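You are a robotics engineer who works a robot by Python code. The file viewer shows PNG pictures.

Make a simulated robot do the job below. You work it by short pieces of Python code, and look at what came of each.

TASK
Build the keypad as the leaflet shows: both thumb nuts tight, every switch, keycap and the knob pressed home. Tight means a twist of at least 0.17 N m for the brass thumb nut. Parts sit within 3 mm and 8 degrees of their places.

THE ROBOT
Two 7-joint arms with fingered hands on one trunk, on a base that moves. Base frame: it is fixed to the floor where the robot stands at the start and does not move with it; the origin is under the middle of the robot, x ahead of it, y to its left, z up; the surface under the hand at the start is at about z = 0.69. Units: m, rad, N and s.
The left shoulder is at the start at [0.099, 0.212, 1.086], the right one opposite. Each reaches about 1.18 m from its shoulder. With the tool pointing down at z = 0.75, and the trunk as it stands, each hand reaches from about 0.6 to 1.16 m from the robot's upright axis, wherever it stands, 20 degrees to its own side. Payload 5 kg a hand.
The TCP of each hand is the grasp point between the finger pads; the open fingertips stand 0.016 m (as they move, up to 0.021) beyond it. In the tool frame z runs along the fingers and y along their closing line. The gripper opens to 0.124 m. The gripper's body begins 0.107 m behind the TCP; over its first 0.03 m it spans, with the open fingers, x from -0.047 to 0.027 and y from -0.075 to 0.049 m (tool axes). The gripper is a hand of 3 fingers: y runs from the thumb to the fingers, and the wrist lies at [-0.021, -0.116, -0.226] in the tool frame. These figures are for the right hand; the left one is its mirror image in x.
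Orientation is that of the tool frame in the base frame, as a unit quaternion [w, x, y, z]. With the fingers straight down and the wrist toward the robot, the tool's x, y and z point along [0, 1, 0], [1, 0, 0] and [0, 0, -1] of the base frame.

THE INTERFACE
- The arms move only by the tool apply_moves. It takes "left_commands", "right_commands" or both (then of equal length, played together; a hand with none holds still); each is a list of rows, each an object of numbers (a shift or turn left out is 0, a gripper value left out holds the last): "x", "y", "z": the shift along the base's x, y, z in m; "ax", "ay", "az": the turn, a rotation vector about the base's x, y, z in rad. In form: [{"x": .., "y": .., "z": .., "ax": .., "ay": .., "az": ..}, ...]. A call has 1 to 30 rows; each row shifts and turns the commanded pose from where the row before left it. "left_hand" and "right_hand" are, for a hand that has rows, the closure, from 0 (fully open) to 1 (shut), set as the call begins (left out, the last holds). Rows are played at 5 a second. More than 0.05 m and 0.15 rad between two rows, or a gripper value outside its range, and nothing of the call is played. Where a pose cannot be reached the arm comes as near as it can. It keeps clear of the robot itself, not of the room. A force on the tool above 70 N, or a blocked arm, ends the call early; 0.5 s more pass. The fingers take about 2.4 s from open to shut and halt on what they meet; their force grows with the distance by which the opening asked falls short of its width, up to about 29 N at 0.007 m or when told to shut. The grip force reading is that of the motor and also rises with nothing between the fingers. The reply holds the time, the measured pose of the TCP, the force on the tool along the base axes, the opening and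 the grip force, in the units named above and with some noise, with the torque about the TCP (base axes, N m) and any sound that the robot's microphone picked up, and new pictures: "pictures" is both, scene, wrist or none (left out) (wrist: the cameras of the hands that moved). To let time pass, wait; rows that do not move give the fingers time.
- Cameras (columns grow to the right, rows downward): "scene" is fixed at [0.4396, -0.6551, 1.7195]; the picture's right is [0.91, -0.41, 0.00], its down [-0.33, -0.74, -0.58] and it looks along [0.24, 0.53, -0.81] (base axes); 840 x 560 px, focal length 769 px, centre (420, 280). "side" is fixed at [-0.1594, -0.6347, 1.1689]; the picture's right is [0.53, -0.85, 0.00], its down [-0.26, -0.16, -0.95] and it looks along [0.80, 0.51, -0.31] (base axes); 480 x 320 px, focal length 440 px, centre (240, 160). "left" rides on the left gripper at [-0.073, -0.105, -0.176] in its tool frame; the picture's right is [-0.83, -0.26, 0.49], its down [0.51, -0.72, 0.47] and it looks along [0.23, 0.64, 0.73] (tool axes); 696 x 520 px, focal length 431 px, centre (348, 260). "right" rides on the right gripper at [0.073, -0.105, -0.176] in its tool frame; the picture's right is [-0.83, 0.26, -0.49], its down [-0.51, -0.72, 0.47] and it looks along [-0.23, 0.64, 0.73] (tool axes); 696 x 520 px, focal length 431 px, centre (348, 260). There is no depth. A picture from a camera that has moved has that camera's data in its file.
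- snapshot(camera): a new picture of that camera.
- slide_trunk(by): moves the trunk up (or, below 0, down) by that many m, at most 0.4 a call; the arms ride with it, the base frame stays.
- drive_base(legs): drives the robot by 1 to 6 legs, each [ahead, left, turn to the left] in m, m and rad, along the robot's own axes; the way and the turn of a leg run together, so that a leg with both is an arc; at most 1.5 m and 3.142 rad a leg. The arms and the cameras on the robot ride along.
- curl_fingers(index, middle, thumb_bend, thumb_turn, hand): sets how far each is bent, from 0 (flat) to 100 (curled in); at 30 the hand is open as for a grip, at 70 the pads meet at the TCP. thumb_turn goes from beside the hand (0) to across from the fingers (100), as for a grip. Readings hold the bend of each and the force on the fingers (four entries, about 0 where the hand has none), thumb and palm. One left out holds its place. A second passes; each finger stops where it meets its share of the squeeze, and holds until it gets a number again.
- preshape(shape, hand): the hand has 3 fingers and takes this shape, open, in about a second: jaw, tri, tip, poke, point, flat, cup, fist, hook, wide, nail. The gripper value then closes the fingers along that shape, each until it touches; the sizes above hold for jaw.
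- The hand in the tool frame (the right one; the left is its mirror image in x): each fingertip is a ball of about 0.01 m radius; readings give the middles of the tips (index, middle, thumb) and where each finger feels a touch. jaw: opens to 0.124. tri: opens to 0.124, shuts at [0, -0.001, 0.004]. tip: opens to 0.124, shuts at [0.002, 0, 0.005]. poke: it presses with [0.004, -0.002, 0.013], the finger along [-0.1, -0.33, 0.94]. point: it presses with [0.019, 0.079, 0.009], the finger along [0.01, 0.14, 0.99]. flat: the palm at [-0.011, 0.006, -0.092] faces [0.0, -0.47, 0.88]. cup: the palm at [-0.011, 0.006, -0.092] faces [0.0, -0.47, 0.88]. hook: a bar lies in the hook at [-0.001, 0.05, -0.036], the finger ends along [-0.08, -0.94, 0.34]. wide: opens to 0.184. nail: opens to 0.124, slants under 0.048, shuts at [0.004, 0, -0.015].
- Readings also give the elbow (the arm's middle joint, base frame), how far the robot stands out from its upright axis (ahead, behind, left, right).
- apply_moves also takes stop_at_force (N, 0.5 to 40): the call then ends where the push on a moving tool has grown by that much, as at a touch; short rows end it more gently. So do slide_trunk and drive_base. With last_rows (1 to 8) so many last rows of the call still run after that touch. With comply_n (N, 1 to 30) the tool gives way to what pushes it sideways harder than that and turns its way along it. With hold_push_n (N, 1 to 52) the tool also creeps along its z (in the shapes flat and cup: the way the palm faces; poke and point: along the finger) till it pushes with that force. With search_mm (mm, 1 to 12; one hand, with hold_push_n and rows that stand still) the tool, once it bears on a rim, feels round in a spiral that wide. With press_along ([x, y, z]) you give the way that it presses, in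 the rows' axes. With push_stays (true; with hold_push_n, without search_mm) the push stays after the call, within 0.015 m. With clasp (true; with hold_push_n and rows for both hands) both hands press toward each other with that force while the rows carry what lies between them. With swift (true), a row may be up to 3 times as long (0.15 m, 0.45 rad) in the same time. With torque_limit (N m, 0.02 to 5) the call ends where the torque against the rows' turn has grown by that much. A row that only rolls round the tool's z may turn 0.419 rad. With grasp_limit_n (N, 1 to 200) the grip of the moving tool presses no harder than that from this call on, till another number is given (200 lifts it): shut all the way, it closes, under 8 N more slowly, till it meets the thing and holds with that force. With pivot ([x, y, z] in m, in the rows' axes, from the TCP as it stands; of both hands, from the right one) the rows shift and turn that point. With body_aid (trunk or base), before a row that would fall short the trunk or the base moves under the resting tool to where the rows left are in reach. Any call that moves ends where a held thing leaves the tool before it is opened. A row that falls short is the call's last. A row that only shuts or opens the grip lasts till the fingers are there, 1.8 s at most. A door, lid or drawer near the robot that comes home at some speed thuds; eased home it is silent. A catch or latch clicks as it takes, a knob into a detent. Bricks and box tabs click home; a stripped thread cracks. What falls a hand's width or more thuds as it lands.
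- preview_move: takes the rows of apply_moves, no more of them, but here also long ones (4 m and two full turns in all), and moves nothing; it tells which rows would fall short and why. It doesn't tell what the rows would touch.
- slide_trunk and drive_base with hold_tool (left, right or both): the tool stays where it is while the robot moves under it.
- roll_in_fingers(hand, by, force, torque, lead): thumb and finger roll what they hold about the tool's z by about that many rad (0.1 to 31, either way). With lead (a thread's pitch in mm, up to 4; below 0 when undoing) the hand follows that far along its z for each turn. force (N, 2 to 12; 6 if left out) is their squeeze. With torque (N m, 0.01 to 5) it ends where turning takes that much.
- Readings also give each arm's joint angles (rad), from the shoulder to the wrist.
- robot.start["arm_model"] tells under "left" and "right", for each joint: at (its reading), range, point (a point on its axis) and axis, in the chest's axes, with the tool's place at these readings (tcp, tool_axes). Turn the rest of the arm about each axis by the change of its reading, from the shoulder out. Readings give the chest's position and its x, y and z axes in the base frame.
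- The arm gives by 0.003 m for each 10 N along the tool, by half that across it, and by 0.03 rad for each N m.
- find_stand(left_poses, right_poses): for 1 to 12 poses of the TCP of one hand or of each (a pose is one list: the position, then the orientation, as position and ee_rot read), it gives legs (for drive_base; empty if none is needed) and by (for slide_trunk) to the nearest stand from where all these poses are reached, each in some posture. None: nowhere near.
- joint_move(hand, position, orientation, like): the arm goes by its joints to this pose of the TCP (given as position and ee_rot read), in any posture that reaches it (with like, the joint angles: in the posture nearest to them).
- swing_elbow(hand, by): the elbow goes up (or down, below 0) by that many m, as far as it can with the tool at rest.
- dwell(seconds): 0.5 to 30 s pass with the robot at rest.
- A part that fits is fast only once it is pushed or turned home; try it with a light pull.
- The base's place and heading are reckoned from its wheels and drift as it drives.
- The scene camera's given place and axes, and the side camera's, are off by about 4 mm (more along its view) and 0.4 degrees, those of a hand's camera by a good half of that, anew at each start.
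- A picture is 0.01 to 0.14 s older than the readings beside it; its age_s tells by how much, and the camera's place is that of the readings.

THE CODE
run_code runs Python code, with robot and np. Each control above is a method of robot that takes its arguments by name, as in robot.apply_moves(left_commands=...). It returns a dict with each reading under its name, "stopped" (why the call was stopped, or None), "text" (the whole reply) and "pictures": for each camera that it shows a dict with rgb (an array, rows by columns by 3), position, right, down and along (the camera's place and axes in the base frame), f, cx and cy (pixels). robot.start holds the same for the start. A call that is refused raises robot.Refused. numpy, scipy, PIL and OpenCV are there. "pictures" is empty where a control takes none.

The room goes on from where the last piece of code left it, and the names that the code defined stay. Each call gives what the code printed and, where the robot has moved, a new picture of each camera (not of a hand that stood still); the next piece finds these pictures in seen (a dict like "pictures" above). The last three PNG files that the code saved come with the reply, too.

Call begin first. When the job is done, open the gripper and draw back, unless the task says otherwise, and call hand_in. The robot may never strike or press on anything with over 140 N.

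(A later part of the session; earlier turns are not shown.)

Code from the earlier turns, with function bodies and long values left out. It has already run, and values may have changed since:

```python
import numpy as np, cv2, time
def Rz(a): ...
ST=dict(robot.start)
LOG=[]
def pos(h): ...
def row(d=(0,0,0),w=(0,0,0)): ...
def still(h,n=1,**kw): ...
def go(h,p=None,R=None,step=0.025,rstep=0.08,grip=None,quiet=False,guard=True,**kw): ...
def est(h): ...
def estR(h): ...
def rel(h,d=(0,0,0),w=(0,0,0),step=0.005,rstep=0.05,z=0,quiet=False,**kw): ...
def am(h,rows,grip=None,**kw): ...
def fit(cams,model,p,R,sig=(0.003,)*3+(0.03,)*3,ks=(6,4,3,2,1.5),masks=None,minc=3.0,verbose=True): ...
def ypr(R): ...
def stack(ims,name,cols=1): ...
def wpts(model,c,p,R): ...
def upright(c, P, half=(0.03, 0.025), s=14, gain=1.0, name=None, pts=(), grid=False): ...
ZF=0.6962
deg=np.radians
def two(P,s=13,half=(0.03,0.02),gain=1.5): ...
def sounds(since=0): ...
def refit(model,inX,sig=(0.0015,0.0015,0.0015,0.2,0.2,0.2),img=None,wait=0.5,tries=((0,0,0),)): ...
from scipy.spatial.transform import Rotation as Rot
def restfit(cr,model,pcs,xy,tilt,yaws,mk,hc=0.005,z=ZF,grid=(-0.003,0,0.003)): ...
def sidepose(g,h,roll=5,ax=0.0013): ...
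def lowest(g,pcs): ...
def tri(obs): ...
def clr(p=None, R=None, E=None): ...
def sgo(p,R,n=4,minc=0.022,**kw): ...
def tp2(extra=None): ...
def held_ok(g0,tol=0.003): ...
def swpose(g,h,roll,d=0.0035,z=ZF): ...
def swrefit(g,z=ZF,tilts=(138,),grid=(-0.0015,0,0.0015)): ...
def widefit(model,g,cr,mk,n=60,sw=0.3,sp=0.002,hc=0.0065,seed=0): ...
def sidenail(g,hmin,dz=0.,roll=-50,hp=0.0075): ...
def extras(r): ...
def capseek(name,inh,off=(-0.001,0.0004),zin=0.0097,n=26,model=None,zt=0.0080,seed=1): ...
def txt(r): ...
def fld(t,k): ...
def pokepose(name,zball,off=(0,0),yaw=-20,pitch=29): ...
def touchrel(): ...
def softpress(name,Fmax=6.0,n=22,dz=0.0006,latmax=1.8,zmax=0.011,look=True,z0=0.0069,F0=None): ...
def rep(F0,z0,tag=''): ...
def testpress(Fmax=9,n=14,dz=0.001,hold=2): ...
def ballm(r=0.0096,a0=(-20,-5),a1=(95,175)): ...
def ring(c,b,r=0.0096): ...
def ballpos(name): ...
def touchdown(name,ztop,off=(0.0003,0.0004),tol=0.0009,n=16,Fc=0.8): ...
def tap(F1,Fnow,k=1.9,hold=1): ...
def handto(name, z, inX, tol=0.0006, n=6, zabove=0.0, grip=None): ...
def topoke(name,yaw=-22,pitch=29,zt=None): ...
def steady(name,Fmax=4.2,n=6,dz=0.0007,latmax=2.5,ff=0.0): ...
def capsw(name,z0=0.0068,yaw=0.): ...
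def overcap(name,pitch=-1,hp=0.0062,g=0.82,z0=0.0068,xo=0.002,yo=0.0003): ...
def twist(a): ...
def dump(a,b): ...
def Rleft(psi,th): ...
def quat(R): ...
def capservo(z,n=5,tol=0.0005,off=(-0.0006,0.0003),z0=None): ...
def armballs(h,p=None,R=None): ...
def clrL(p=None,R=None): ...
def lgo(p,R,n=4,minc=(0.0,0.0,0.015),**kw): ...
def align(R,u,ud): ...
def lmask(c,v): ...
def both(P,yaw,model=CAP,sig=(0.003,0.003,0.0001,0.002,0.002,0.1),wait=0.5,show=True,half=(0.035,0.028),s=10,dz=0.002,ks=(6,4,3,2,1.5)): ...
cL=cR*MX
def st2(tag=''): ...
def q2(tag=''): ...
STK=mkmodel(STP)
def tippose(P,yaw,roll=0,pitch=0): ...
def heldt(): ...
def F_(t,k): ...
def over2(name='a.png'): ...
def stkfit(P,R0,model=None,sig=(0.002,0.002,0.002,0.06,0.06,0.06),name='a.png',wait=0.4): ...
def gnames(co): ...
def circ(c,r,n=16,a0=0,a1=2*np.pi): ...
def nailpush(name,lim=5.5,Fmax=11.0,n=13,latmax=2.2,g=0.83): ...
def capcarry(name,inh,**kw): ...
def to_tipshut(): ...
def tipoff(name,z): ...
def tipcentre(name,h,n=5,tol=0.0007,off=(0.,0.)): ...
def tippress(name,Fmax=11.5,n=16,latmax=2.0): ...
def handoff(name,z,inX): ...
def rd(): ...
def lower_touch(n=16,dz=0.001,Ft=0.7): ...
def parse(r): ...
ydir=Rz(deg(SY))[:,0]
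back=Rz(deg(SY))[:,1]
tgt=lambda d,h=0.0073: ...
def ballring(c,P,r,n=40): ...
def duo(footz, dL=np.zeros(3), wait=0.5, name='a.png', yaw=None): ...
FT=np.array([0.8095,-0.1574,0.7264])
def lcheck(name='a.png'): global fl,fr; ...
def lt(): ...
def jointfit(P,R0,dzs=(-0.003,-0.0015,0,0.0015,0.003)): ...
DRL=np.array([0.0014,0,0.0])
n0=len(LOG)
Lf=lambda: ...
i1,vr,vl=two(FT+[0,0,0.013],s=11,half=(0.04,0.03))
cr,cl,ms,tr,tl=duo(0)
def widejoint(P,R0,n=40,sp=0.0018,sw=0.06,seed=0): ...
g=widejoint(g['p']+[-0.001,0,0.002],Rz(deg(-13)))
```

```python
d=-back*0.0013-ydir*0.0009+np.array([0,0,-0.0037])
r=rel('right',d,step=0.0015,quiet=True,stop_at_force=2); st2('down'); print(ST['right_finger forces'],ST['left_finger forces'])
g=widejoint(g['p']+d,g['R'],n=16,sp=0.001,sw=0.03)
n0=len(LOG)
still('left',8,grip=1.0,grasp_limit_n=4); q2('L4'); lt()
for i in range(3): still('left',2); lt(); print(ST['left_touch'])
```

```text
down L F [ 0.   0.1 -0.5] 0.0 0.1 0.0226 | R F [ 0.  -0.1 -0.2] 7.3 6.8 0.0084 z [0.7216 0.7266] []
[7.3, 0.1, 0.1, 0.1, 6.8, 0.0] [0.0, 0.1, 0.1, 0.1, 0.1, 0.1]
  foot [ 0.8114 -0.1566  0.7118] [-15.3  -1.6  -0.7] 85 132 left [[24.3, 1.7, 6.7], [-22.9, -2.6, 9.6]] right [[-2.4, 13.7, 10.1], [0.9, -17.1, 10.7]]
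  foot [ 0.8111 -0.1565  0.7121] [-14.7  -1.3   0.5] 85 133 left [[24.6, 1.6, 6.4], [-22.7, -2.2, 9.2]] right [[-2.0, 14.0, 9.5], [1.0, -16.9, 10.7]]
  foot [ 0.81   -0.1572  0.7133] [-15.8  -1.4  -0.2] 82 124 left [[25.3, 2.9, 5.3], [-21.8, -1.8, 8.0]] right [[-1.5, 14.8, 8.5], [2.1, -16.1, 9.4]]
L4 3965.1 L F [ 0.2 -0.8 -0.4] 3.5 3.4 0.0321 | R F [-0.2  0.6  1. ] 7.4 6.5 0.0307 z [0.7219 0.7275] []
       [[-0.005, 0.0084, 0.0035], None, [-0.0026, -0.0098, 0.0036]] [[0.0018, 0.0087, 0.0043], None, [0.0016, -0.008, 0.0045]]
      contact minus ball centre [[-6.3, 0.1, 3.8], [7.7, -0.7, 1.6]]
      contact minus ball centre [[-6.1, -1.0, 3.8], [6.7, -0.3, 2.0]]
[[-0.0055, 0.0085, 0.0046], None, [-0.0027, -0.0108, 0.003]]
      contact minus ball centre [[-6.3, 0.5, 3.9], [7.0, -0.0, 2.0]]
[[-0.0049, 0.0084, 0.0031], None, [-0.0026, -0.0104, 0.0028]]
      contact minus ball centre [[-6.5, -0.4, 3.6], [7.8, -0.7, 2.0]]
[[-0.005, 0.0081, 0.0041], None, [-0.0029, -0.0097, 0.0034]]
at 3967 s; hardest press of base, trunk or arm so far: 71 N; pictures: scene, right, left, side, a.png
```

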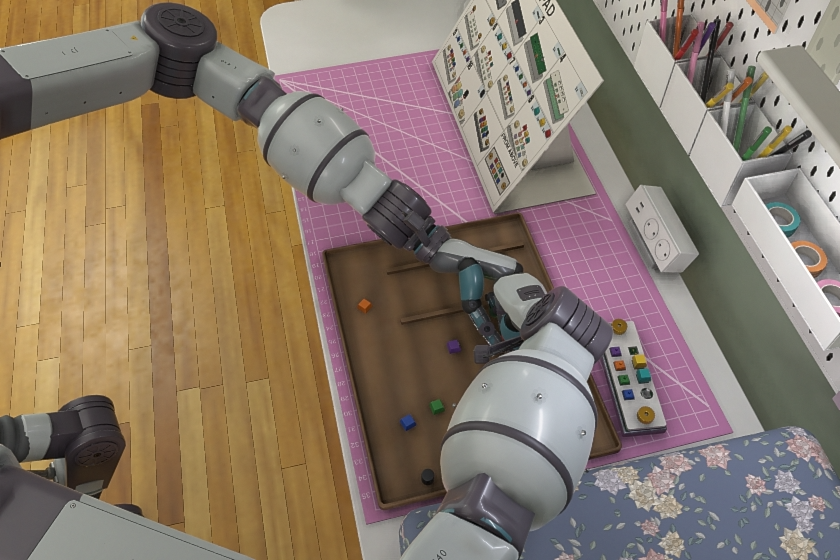

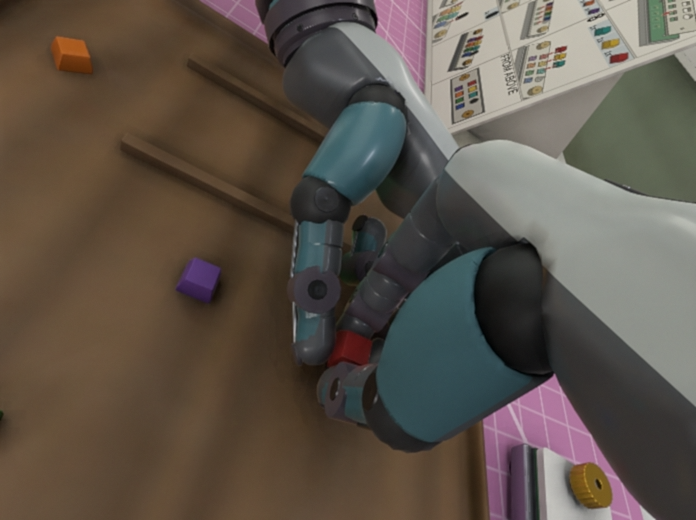

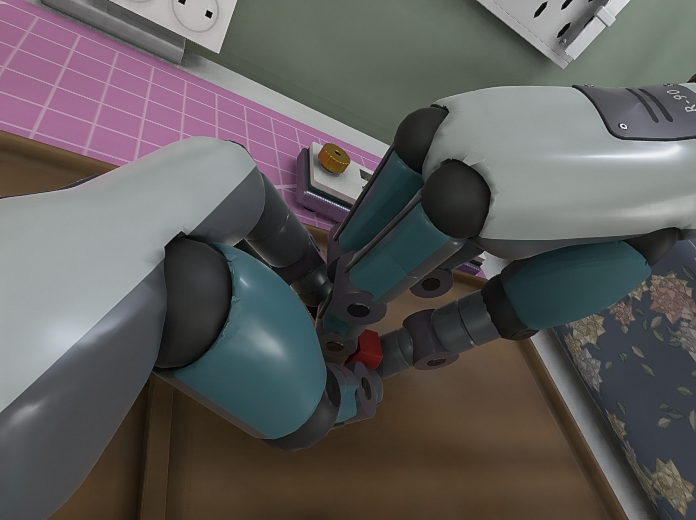

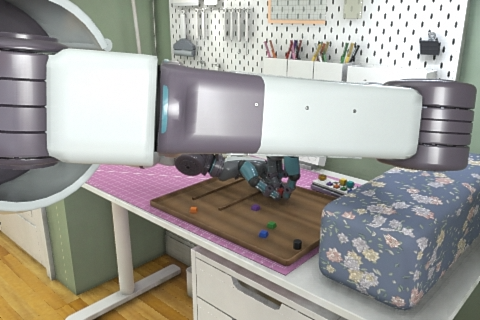

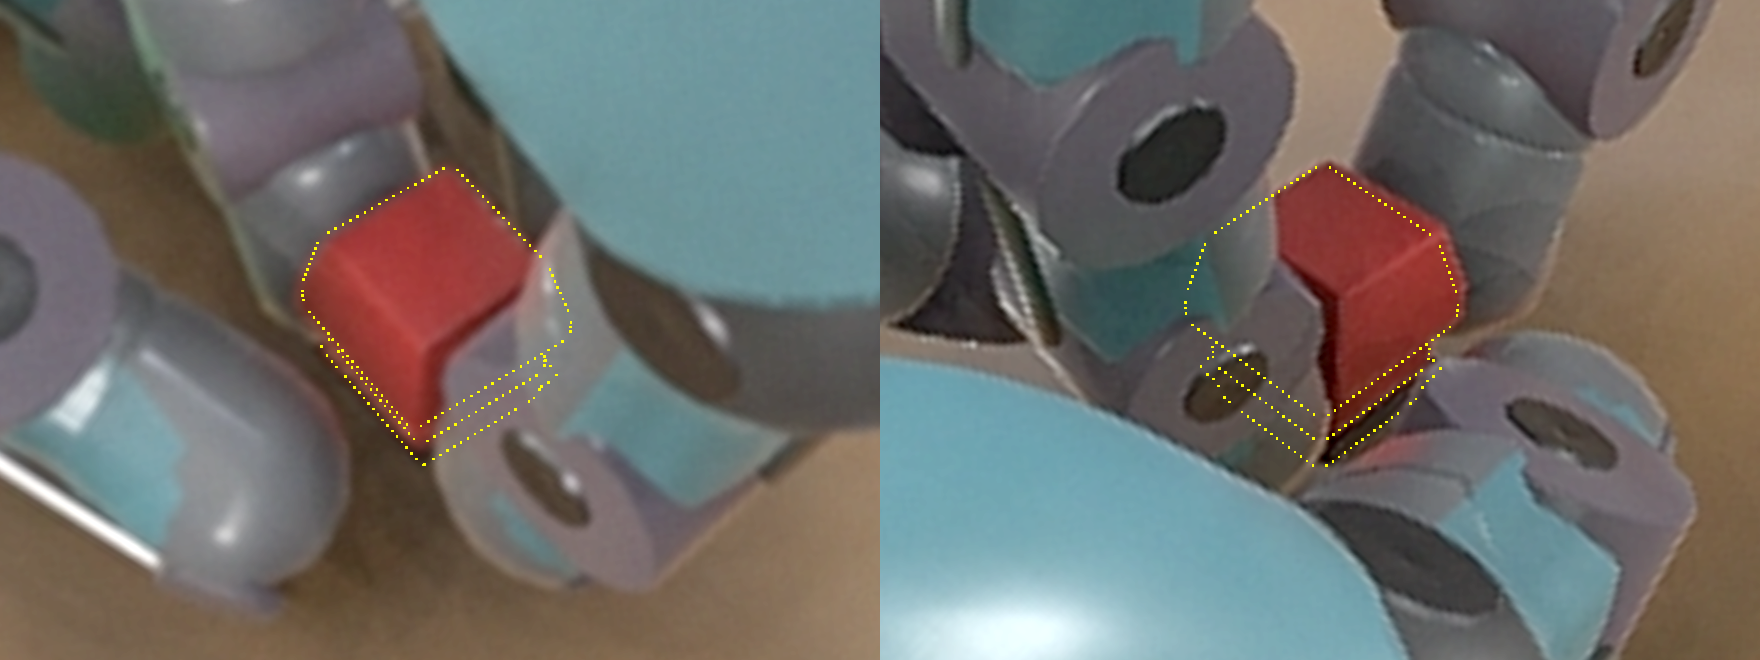

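```python
n0=len(LOG)
still('right',3,grasp_limit_n=13); q2('R13')
am('right',[row((0,0,0.001))]); 
still('left',3,grasp_limit_n=14); sl0,sr0=q2('L14'); lt()
if Lf()>3 and Lf()<11:
    for i in range(3):
        am('right',[row((0,0,0.001)),row(),row()]); q2('pre'); lt()
        if Lf()>=11 or sounds(n0): break
if Lf()>=11 and not sounds(n0):
    am('right',[row((0,0,0.0025))]*3); q2('pull'); lt()
if sounds(n0):
    still('left',2,grasp_limit_n=4); still('right',2,grasp_limit_n=4); st2('eased')
i1,vr,vl=two(g['p']+[0,0,0.013],s=11,half=(0.04,0.03)); stack(i1,'a.png',2)
```

```text
R13 3967.3 L F [ 0.5 -1.6 -0.2] 3.4 3.3 0.0324 | R F [0.5 1.3 1.2] 14.1 12.4 0.0301 z [0.7219 0.7274] []
       [[-0.0043, 0.0084, 0.0038], None, [-0.0039, -0.0099, 0.0034]] [[0.0027, 0.0092, 0.0047], None, [0.0001, -0.0088, 0.0031]]
L14 3968.5 L F [ 0.9 -2.   0.2] 12.3 10.8 0.0294 | R F [-0.2  0.3  1.4] 14.4 12.3 0.0300 z [0.7217 0.7286] []
       [[-0.0049, 0.0075, 0.0043], None, [-0.0023, -0.0088, 0.002]] [[0.0039, 0.0092, 0.0048], None, [0.0012, -0.0079, 0.003]]
      contact minus ball centre [[-5.2, 0.0, 2.9], [7.9, 1.1, 3.2]]
pre 3969.2 L F [ 1.3  0.2 -0.3] 6.0 4.4 0.0310 | R F [-1.3  1.   0.1] 14.2 12.5 0.0305 z [0.7219 0.7287] []
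       [[-0.0046, 0.008, 0.0044], None, [-0.003, -0.0091, 0.0036]] [[0.0028, 0.0093, 0.0049], None, [0.0017, -0.0092, 0.0027]]
      contact minus ball centre [[-5.5, -0.1, 2.0], [8.5, -1.0, 1.7]]
pre 3969.9 L F [ 0.6 -0.4  0.8] 5.6 4.4 0.0295 | R F [-1.2  0.9  0.4] 13.9 12.5 0.0305 z [0.7223 0.7296] []
       [[-0.0041, 0.0069, 0.0042], None, [-0.0026, -0.009, 0.0033]] [[0.0037, 0.0084, 0.0045], None, [0.0003, -0.0093, 0.0038]]
      contact minus ball centre [[-6.7, 0.2, 1.7], [7.1, -0.3, 2.0]]
pre 3971.0 L F [ 0.7 -1.4  0.1] 9.4 8.0 0.0294 | R F [-0.9  0.6 -0.9] 13.7 12.0 0.0299 z [0.7223 0.7308] []
       [[-0.0031, 0.0071, 0.004], None, [-0.0009, -0.01, 0.0028]] [[0.002, 0.0095, 0.0046], None, [0.0008, -0.0083, 0.0038]]
      contact minus ball centre [[-6.1, 0.9, 0.4], [6.2, 1.3, -0.9]]
at 3972 s; hardest press of base, trunk or arm so far: 71 N; pictures: scene, right, side, a.png
```

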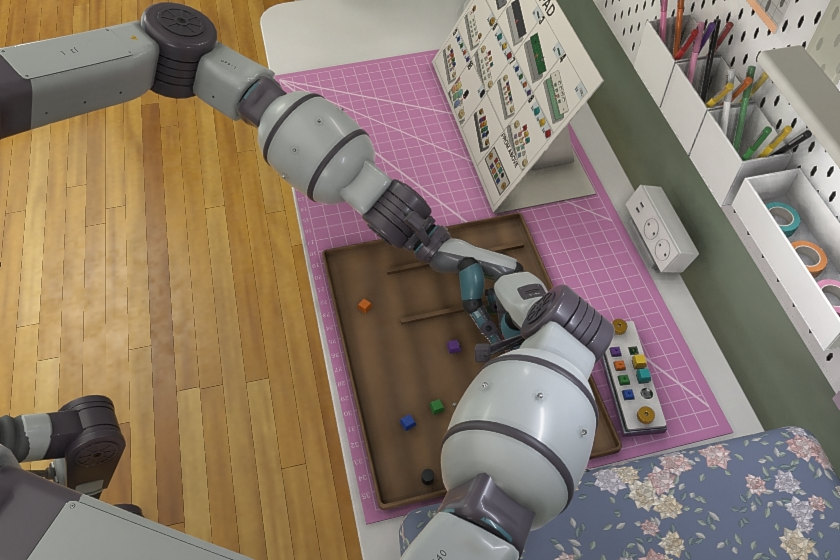

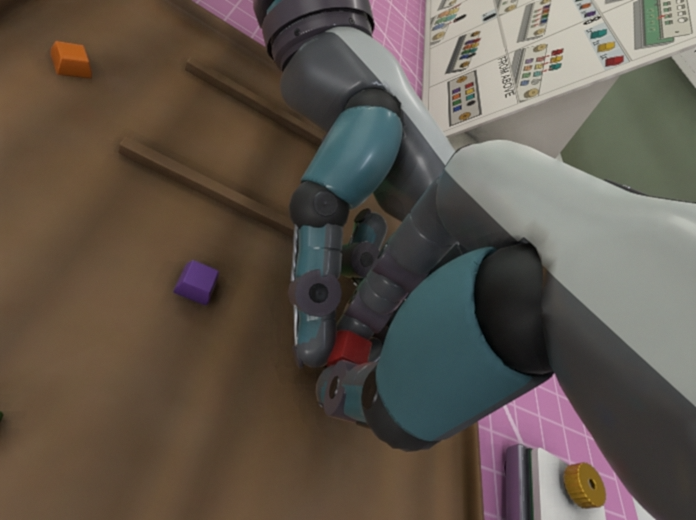

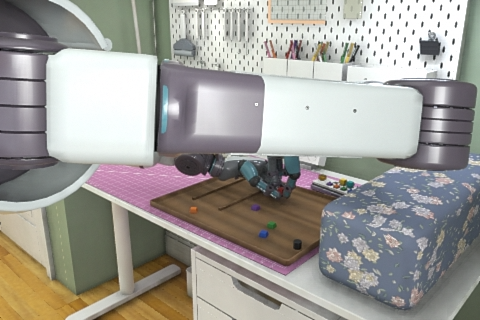

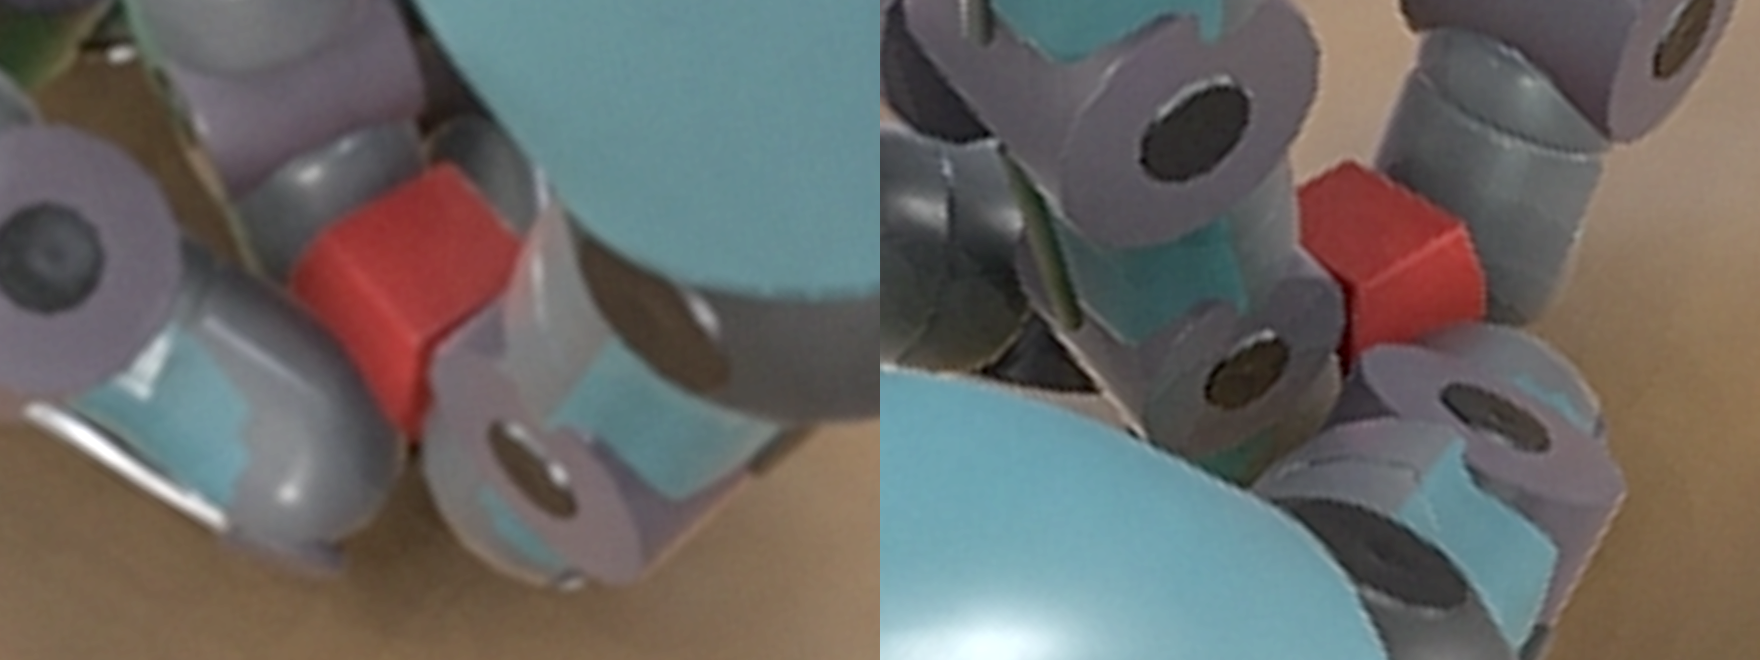

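```python
n0=len(LOG)
still('left',2); q2('now'); lt()
if Lf()<12:
    still('left',3,grip=0.86); q2('open')
    still('left',6,grip=1.0,grasp_limit_n=7); q2('L7'); lt()
    still('left',3,grasp_limit_n=15); q2('L15'); lt()
if Lf()>=12 and not sounds(n0):
    am('right',[row((0,0,0.0025))]*3); q2('pull'); lt()
if sounds(n0):
    still('left',2,grasp_limit_n=4); still('right',2,grasp_limit_n=4); st2('eased')
i1,vr,vl=two(g['p']+[0,0,0.013],s=11,half=(0.04,0.03)); stack(i1,'a.png',2)
```

```text
now 3972.1 L F [ 0.9 -1.1  1.6] 5.3 4.6 0.0305 | R F [-1.   0.7 -1. ] 13.5 12.3 0.0299 z [0.7222 0.7307] []
       [[-0.0029, 0.0071, 0.0047], None, [-0.0011, -0.0092, 0.0036]] [[0.0022, 0.0094, 0.0049], None, [0.0009, -0.0072, 0.0048]]
      contact minus ball centre [[-7.1, -0.4, 0.6], [7.2, 0.1, 0.9]]
open 3973.9 L F [0.4 0.2 0.1] 0.1 0.0 0.0367 | R F [-0.   0.5 -0.1] 13.7 12.9 0.0293 z [0.722  0.7312] []
       [[-0.0029, 0.0071, 0.0047], None, [-0.0011, -0.0092, 0.0036]] [[0.0016, 0.0088, 0.0049], None, [0.0012, -0.0079, 0.0035]]
L7 3975.9 L F [ 0.9  0.9 -0.4] 7.4 6.5 0.0317 | R F [-1.4 -0.1  0. ] 13.5 13.0 0.0293 z [0.7219 0.7313] []
       [[-0.0029, 0.0084, 0.0052], None, [-0.001, -0.008, 0.0033]] [[0.0015, 0.0089, 0.0053], None, [0.001, -0.0087, 0.0037]]
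      contact minus ball centre [[-7.0, 0.1, -0.1], [8.3, 1.0, 0.2]]
L15 3976.8 L F [0.1 0.9 0.4] 9.5 8.9 0.0283 | R F [-0.7 -1.1  1.2] 13.5 13.2 0.0293 z [0.7216 0.7315] []
       [[-0.0048, 0.0084, 0.0048], None, [-0.0022, -0.0076, 0.0026]] [[0.0014, 0.0089, 0.005], None, [0.0012, -0.0087, 0.0032]]
      contact minus ball centre [[-5.4, 0.1, 2.6], [6.9, -0.0, 1.9]]
at 3977 s; hardest press of base, trunk or arm so far: 71 N; pictures: scene, side, a.png
```

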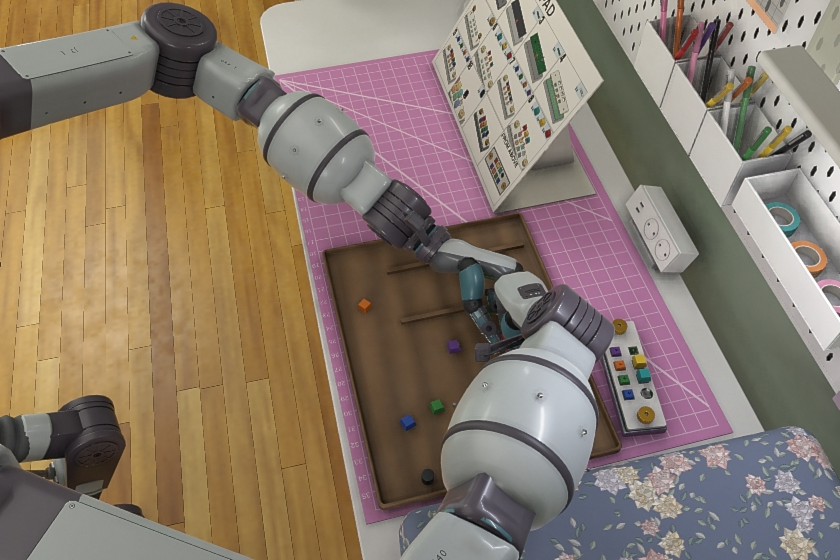

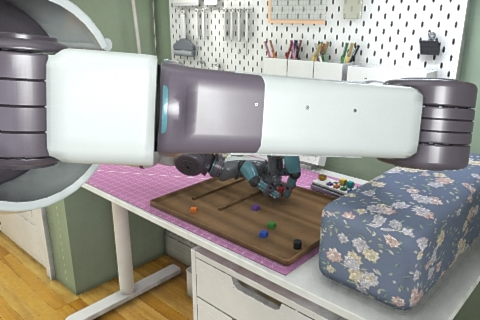

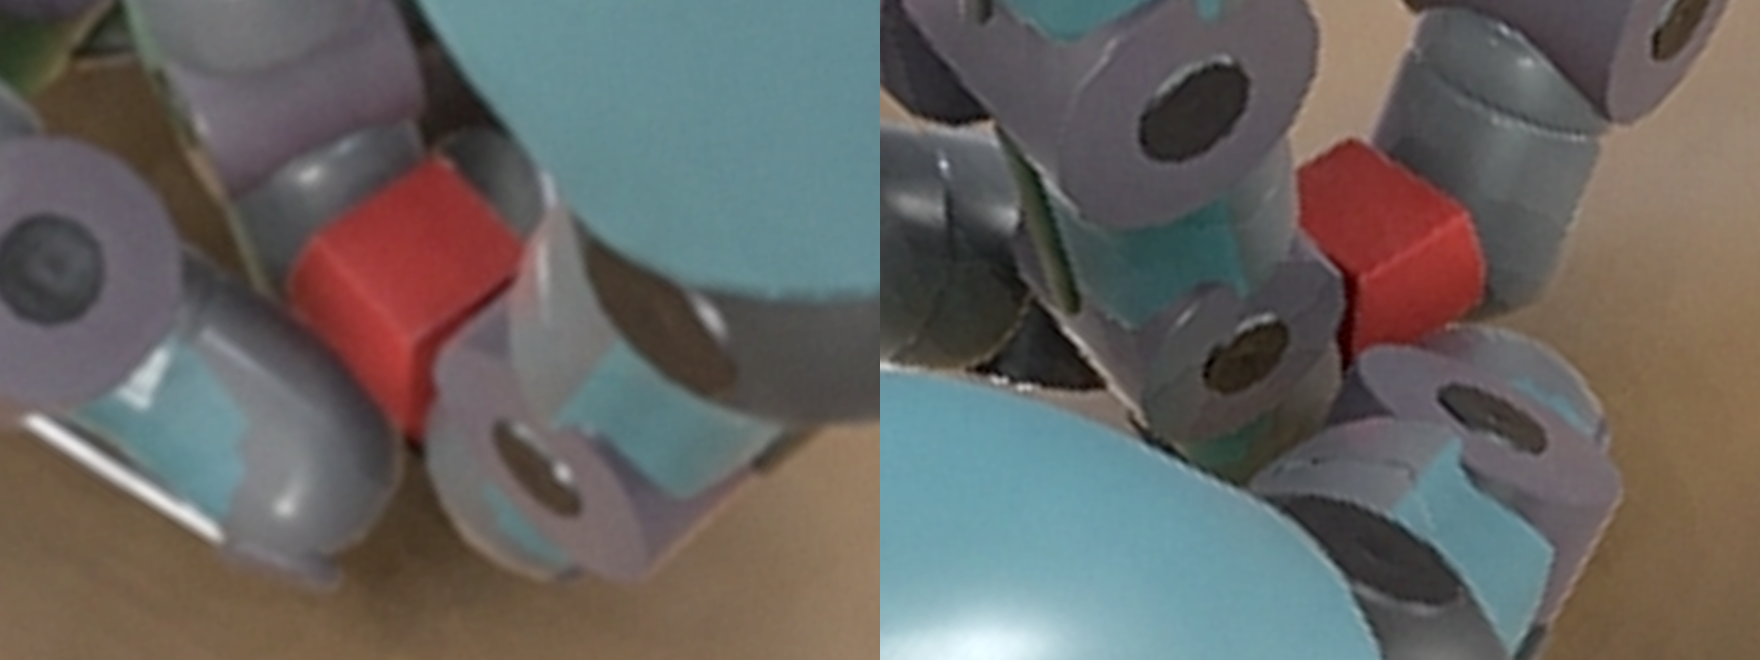

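```python
def lcontact(n=3):
    out=[]
    for i in range(n):
        still('left',1); C=ST['left_touch']; out.append([C[0],C[2]])
    C=np.mean(out,0); T0=np.array([[-0.0030,0.0155,0.0052],[-0.0003,-0.0165,0.0032]])
    h=((C-T0)@estR('left').T)[:,2]*1000
    print('   contact height over ball centre',np.round(h,1),'width %.1f'%((C[0,1]-C[1,1])*1000),'F',ST['left_finger forces'][0],ST['left_finger forces'][4],'dz %.1f'%((pos('right')[2]-pos('left')[2])*1000)); return h
def trial(dz):
    still('left',3,grip=0.85)
    if dz: am('right',[row((0,0,dz)),row(),row()])
    still('left',6,grip=1.0,grasp_limit_n=4); return lcontact()
still('right',2,grasp_limit_n=7)
h=trial(-0.0035)
for i in range(4):
    if h.mean()<0.9: break
    h=trial(0.0007)
i1,vr,vl=two(g['p']+[0,0,0.013],s=11,half=(0.04,0.03)); stack(i1,'a.png',2)
```

```text
contact height over ball centre [2.  3.7] width 16.7 F 4.7 2.7 dz 6.3
   contact height over ball centre [1. 2.] width 16.7 F 3.0 3.0 dz 6.4
   contact height over ball centre [1.2 0.9] width 16.0 F 5.2 5.0 dz 6.4
   contact height over ball centre [-0.2  0.2] width 16.0 F 4.9 4.7 dz 8.7
at 3999 s; hardest press of base, trunk or arm so far: 71 N; pictures: scene, side, a.png
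```

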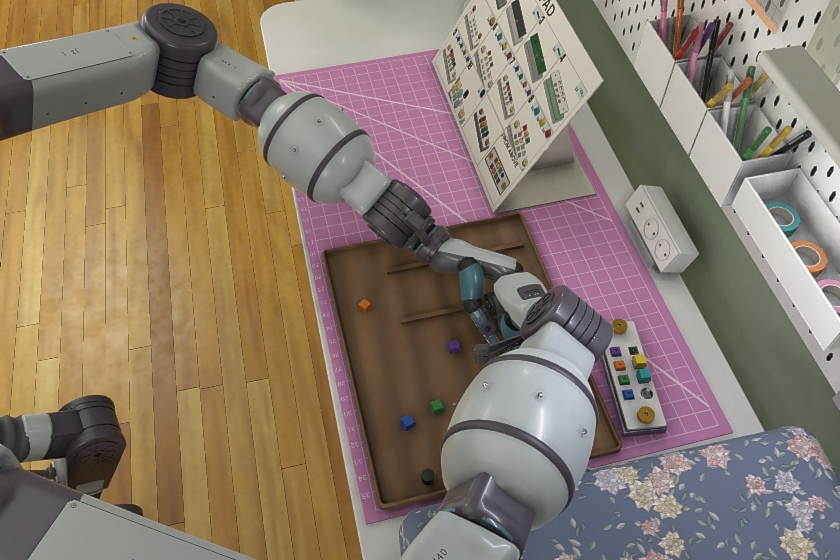

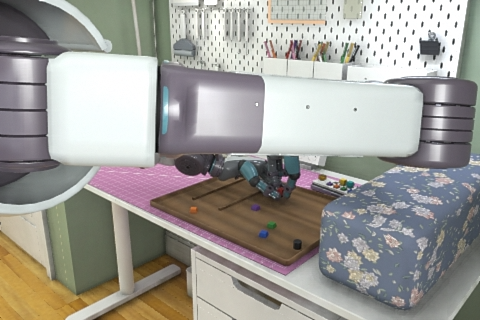

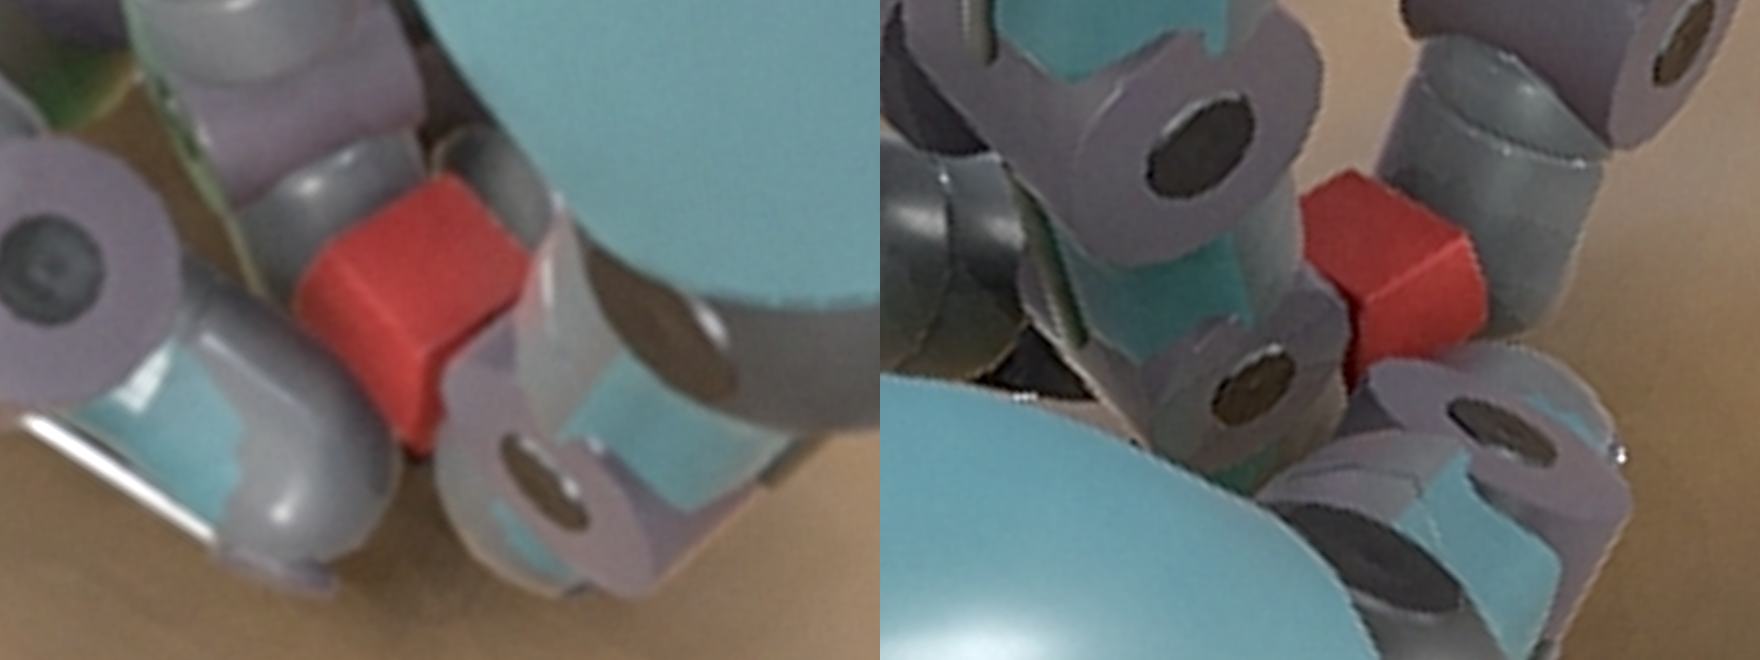

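```python
n0=len(LOG)
still('right',3,grasp_limit_n=13); q2('R13')
still('left',2,grasp_limit_n=9); q2('L9')
still('left',2,grasp_limit_n=13); q2('L13')
if Lf()>=10.5 and not sounds(n0):
    am('right',[row((0.0003,0.0003,0.002))]*4); q2('pull'); lt()
if sounds(n0):
    still('left',2,grasp_limit_n=4); still('right',2,grasp_limit_n=4); st2('eased')
i1,vr,vl=two(g['p']+[0,0,0.013],s=11,half=(0.04,0.03)); stack(i1,'a.png',2)
```

```text
R13 4000.0 L F [ 0.7 -0.5  0.6] 5.2 5.1 0.0307 | R F [0.3 0.3 0. ] 14.4 13.0 0.0309 z [0.7221 0.7307] []
       [[-0.0023, 0.0079, 0.0051], None, [-0.0015, -0.0094, 0.0044]] [[0.0019, 0.0085, 0.0055], None, [0.0007, -0.0094, 0.0034]]
L9 4000.7 L F [ 0.1 -0.6  0. ] 8.9 8.6 0.0307 | R F [-0.   0.5  0.4] 14.4 13.1 0.0309 z [0.7221 0.7308] []
       [[-0.0026, 0.0076, 0.0047], None, [-0.001, -0.0088, 0.0032]] [[0.0032, 0.0081, 0.0051], None, [0.0014, -0.0093, 0.0025]]
L13 4001.4 L F [-0.2 -1.1 -0.1] 12.0 11.9 0.0310 | R F [0.3 0.4 0. ] 14.4 13.0 0.0309 z [0.722  0.7308] []
       [[-0.0028, 0.0068, 0.0048], None, [-0.001, -0.0083, 0.0031]] [[0.0034, 0.0078, 0.0047], None, [0.0012, -0.0095, 0.0031]]
pull 4002.7 L F [-0.  -0.3  0.2] 5.5 5.2 0.0293 | R F [ 0.4  0.5 -0.5] 2.1 2.1 0.0136 z [0.7217 0.7375] [('time_s: 4002.7', 'heard: pop')]
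       [[-0.0005, 0.0063, 0.0064], None, [0.0, -0.0078, 0.0044]] [[0.0034, 0.0074, -0.0189], None, [0.0032, -0.0102, -0.0219]]
      contact minus ball centre [[-6.8, 1.0, -3.0], [8.6, 0.4, -1.5]]
eased L F [-0.2  0.3 -0. ] 3.2 3.2 0.008 | R F [ 0.1 -0.2  0.6] 1.9 2.5 0.0025 z [0.7217 0.7377] [('time_s: 4002.7', 'heard: pop')]
at 4005 s; hardest press of base, trunk or arm so far: 71 N; pictures: scene, right, side, a.png
```

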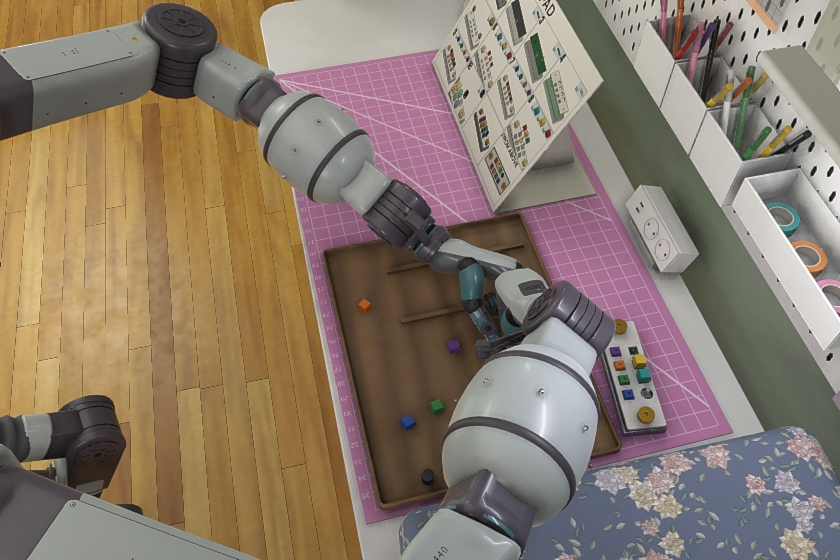

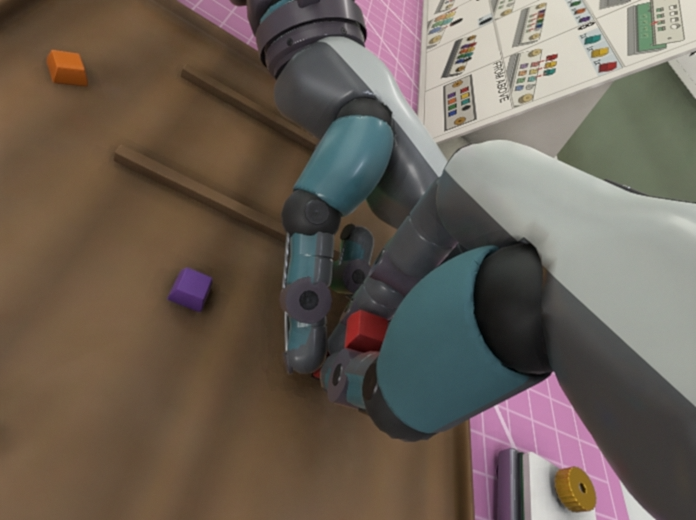

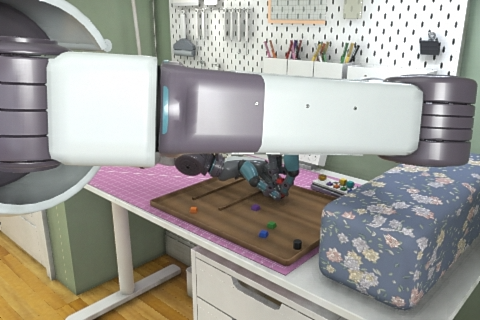

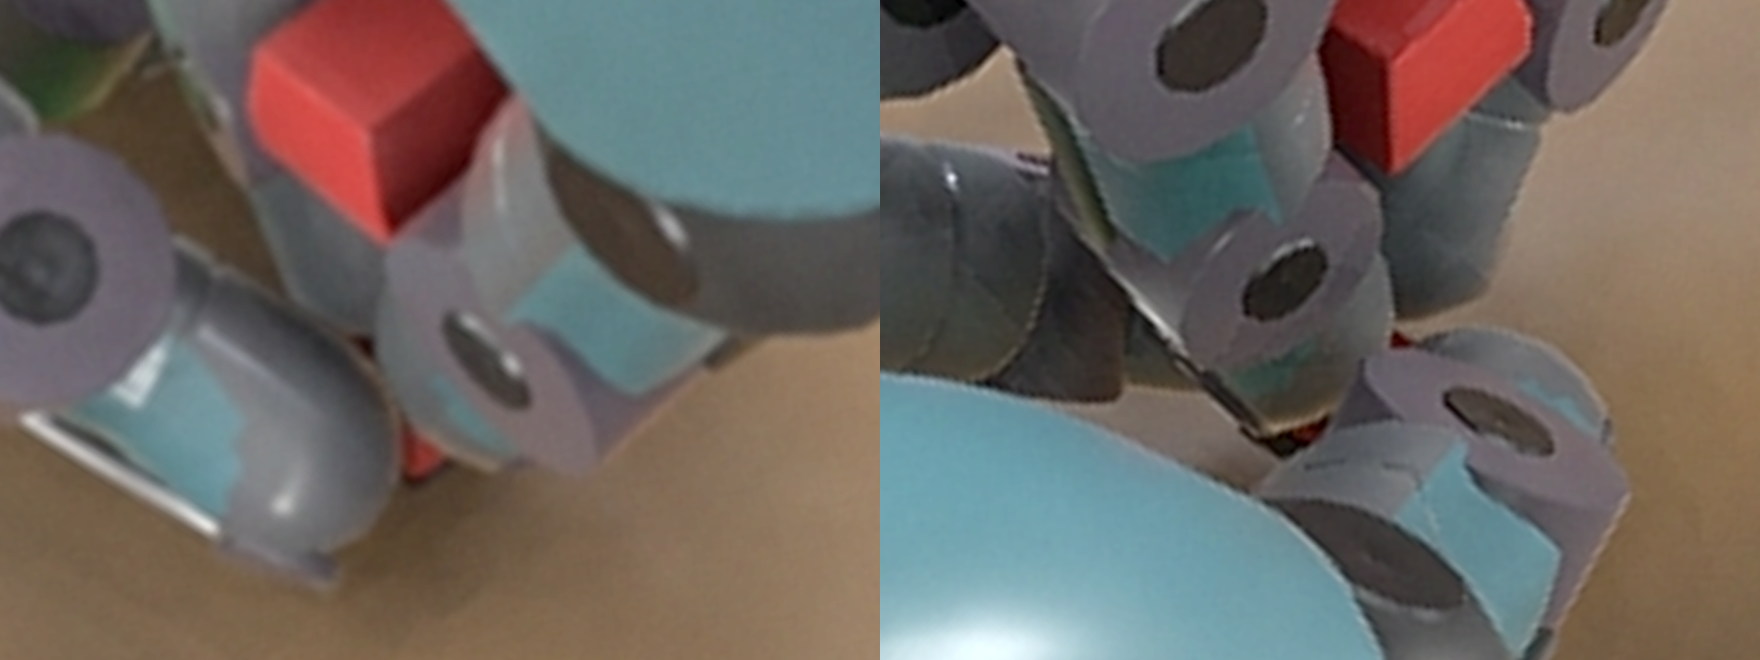

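```python
print(ST['right_fingertips'],ST['right_touch'])
r=rel('right',(0,0,0.016),step=0.002,quiet=True,stop_at_force=2); st2('up'); q2()
i1,vr,vl=two(g['p']+[0,0,0.025],s=8,half=(0.055,0.045)); stack(i1,'a.png',2)
```

```text
[[0.004, 0.0051, 0.0041], [-0.0118, -0.0026, -0.0673], [0.0008, -0.0104, 0.0016]] [[0.0043, 0.0069, -0.0182], None, [0.0034, -0.0109, -0.0225]]
up L F [-0.1 -0.4 -0. ] 3.8 3.9 0.0098 | R F [-0.4 -0.5  0.2] 1.7 1.5 0.0026 z [0.7217 0.7537] [('time_s: 4002.7', 'heard: pop')]
 4008.0 L F [-0.5 -0.   0.4] 3.8 3.9 0.0304 | R F [ 0.6  0.6 -0.3] 1.7 1.5 0.0148 z [0.7221 0.7535] [('time_s: 4002.7', 'heard: pop')]
       [[-0.0011, 0.0057, 0.0061], None, [0.0005, -0.0079, 0.0038]] [[0.0047, 0.0078, -0.0185], None, [0.0027, -0.0102, -0.0221]]
at 4009 s; hardest press of base, trunk or arm so far: 71 N; pictures: scene, right, side, a.png
```

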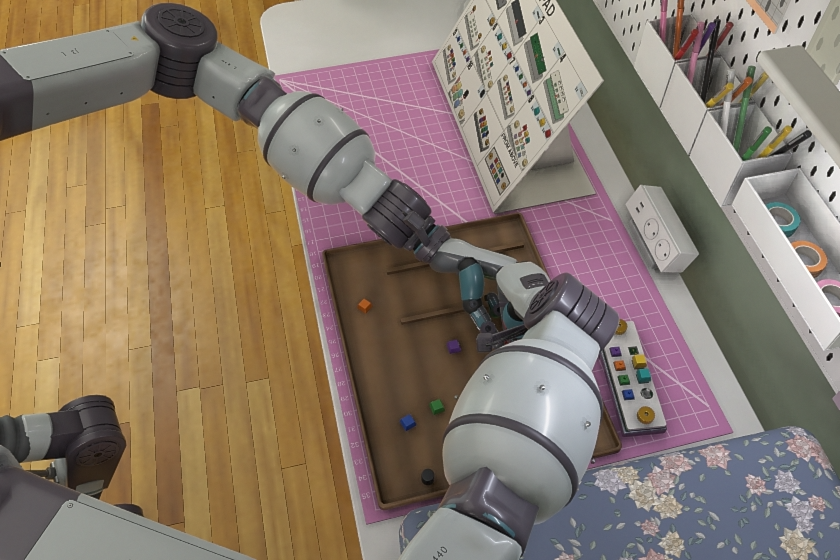

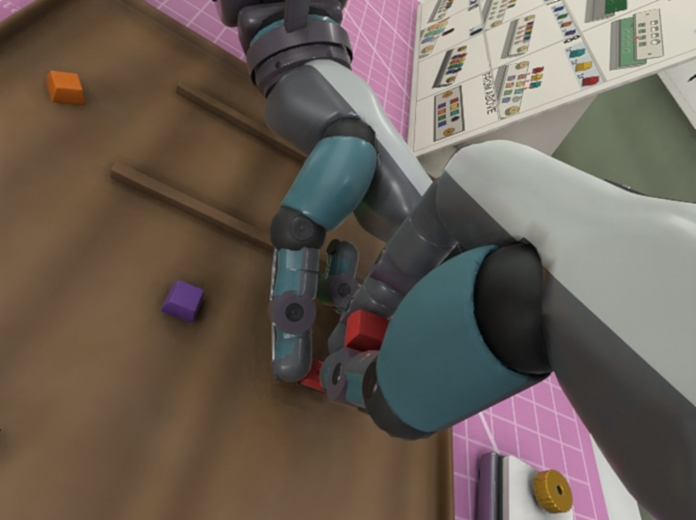

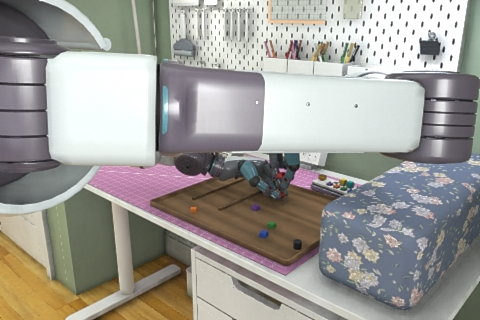

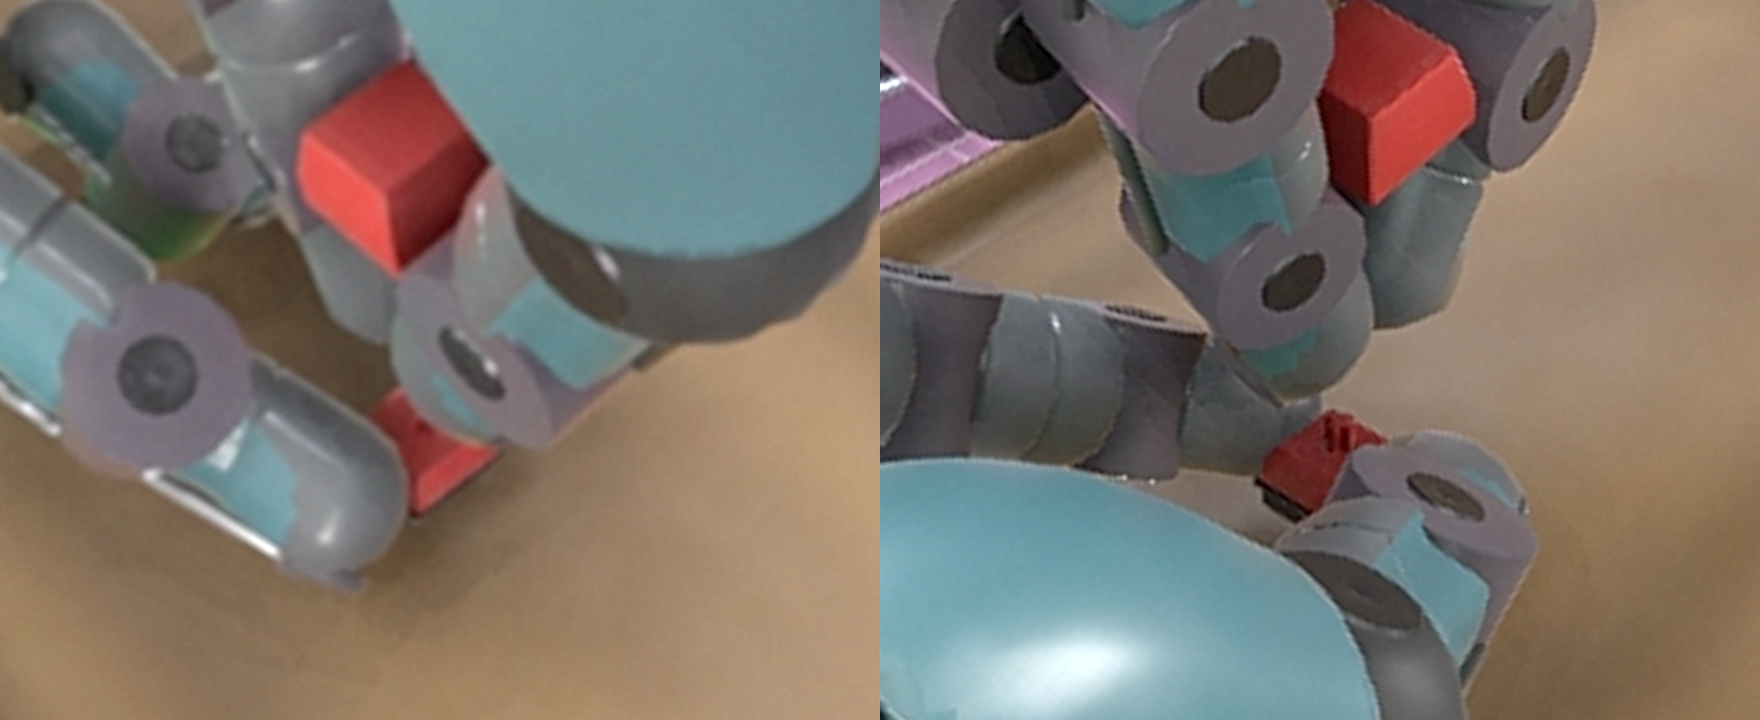

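```python
rel('right',(0,0,0.035),step=0.004,quiet=True); q2('R up')
pL=est('left')-back*0.042; print(clrL(pL))
r=go('left',pL,estR('left'),step=0.005,quiet=True,stop_at_force=2); st2('moved'); print(r['stopped'],clrL())
r=go('left',[pL[0],pL[1],0.7125],estR('left'),step=0.003,quiet=True,stop_at_force=2)
for i in range(5):
    am('left',[row((0,0,-0.001)),row(),row(),row()]); F=np.array(ST['left_mean force']); print(np.round(pos('left')[2],4),np.round(est('left')[2],4),np.round(F,1),ST['left_finger forces'])
    if F[2]>0.7 or est('left')[2]<0.7097: break
SWp=est('left')+estR('left')@cL; print(SWp)
i1,vr,vl=two([SWp[0],SWp[1],ZF+0.01],s=10,half=(0.04,0.03)); stack(i1,'a.png',2)
```

```text
R up 4010.8 L F [-0.3  0.3  0. ] 3.7 3.9 0.0304 | R F [ 0.  -0.2 -0.2] 1.6 1.6 0.0148 z [0.722 0.788] [('time_s: 4002.7', 'heard: pop')]
       [[-0.0004, 0.0054, 0.0055], None, [0.0012, -0.0078, 0.0044]] [[0.0048, 0.0087, -0.0178], None, [0.0026, -0.0109, -0.0225]]
(0.01, 0.129, 0.07, array([0.718, 0.03 , 0.811]))
moved L F [-0.2  0.2 -0.1] 3.9 4.0 0.0098 | R F [ 0.1 -0.   0. ] 1.4 1.4 0.003 z [0.7217 0.7885] [('time_s: 4002.7', 'heard: pop')]
None (0.01, 0.129, 0.07, array([0.717, 0.03 , 0.811]))
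0.7101 0.7111 [-0.1 -0.2  0.1] [3.9, 0.0, 0.0, 0.1, 3.9, 0.0]
0.71 0.7101 [-0.1  0.4  0.5] [4.0, 0.1, 0.1, 0.1, 4.5, 0.0]
0.7093 0.7091 [0.7 0.2 1.2] [4.0, 0.0, 0.0, 0.0, 5.5, 0.0]
[ 0.8006 -0.1976  0.7088]
at 4018 s; hardest press of base, trunk or arm so far: 71 N; pictures: scene, right, left, side, a.png
```

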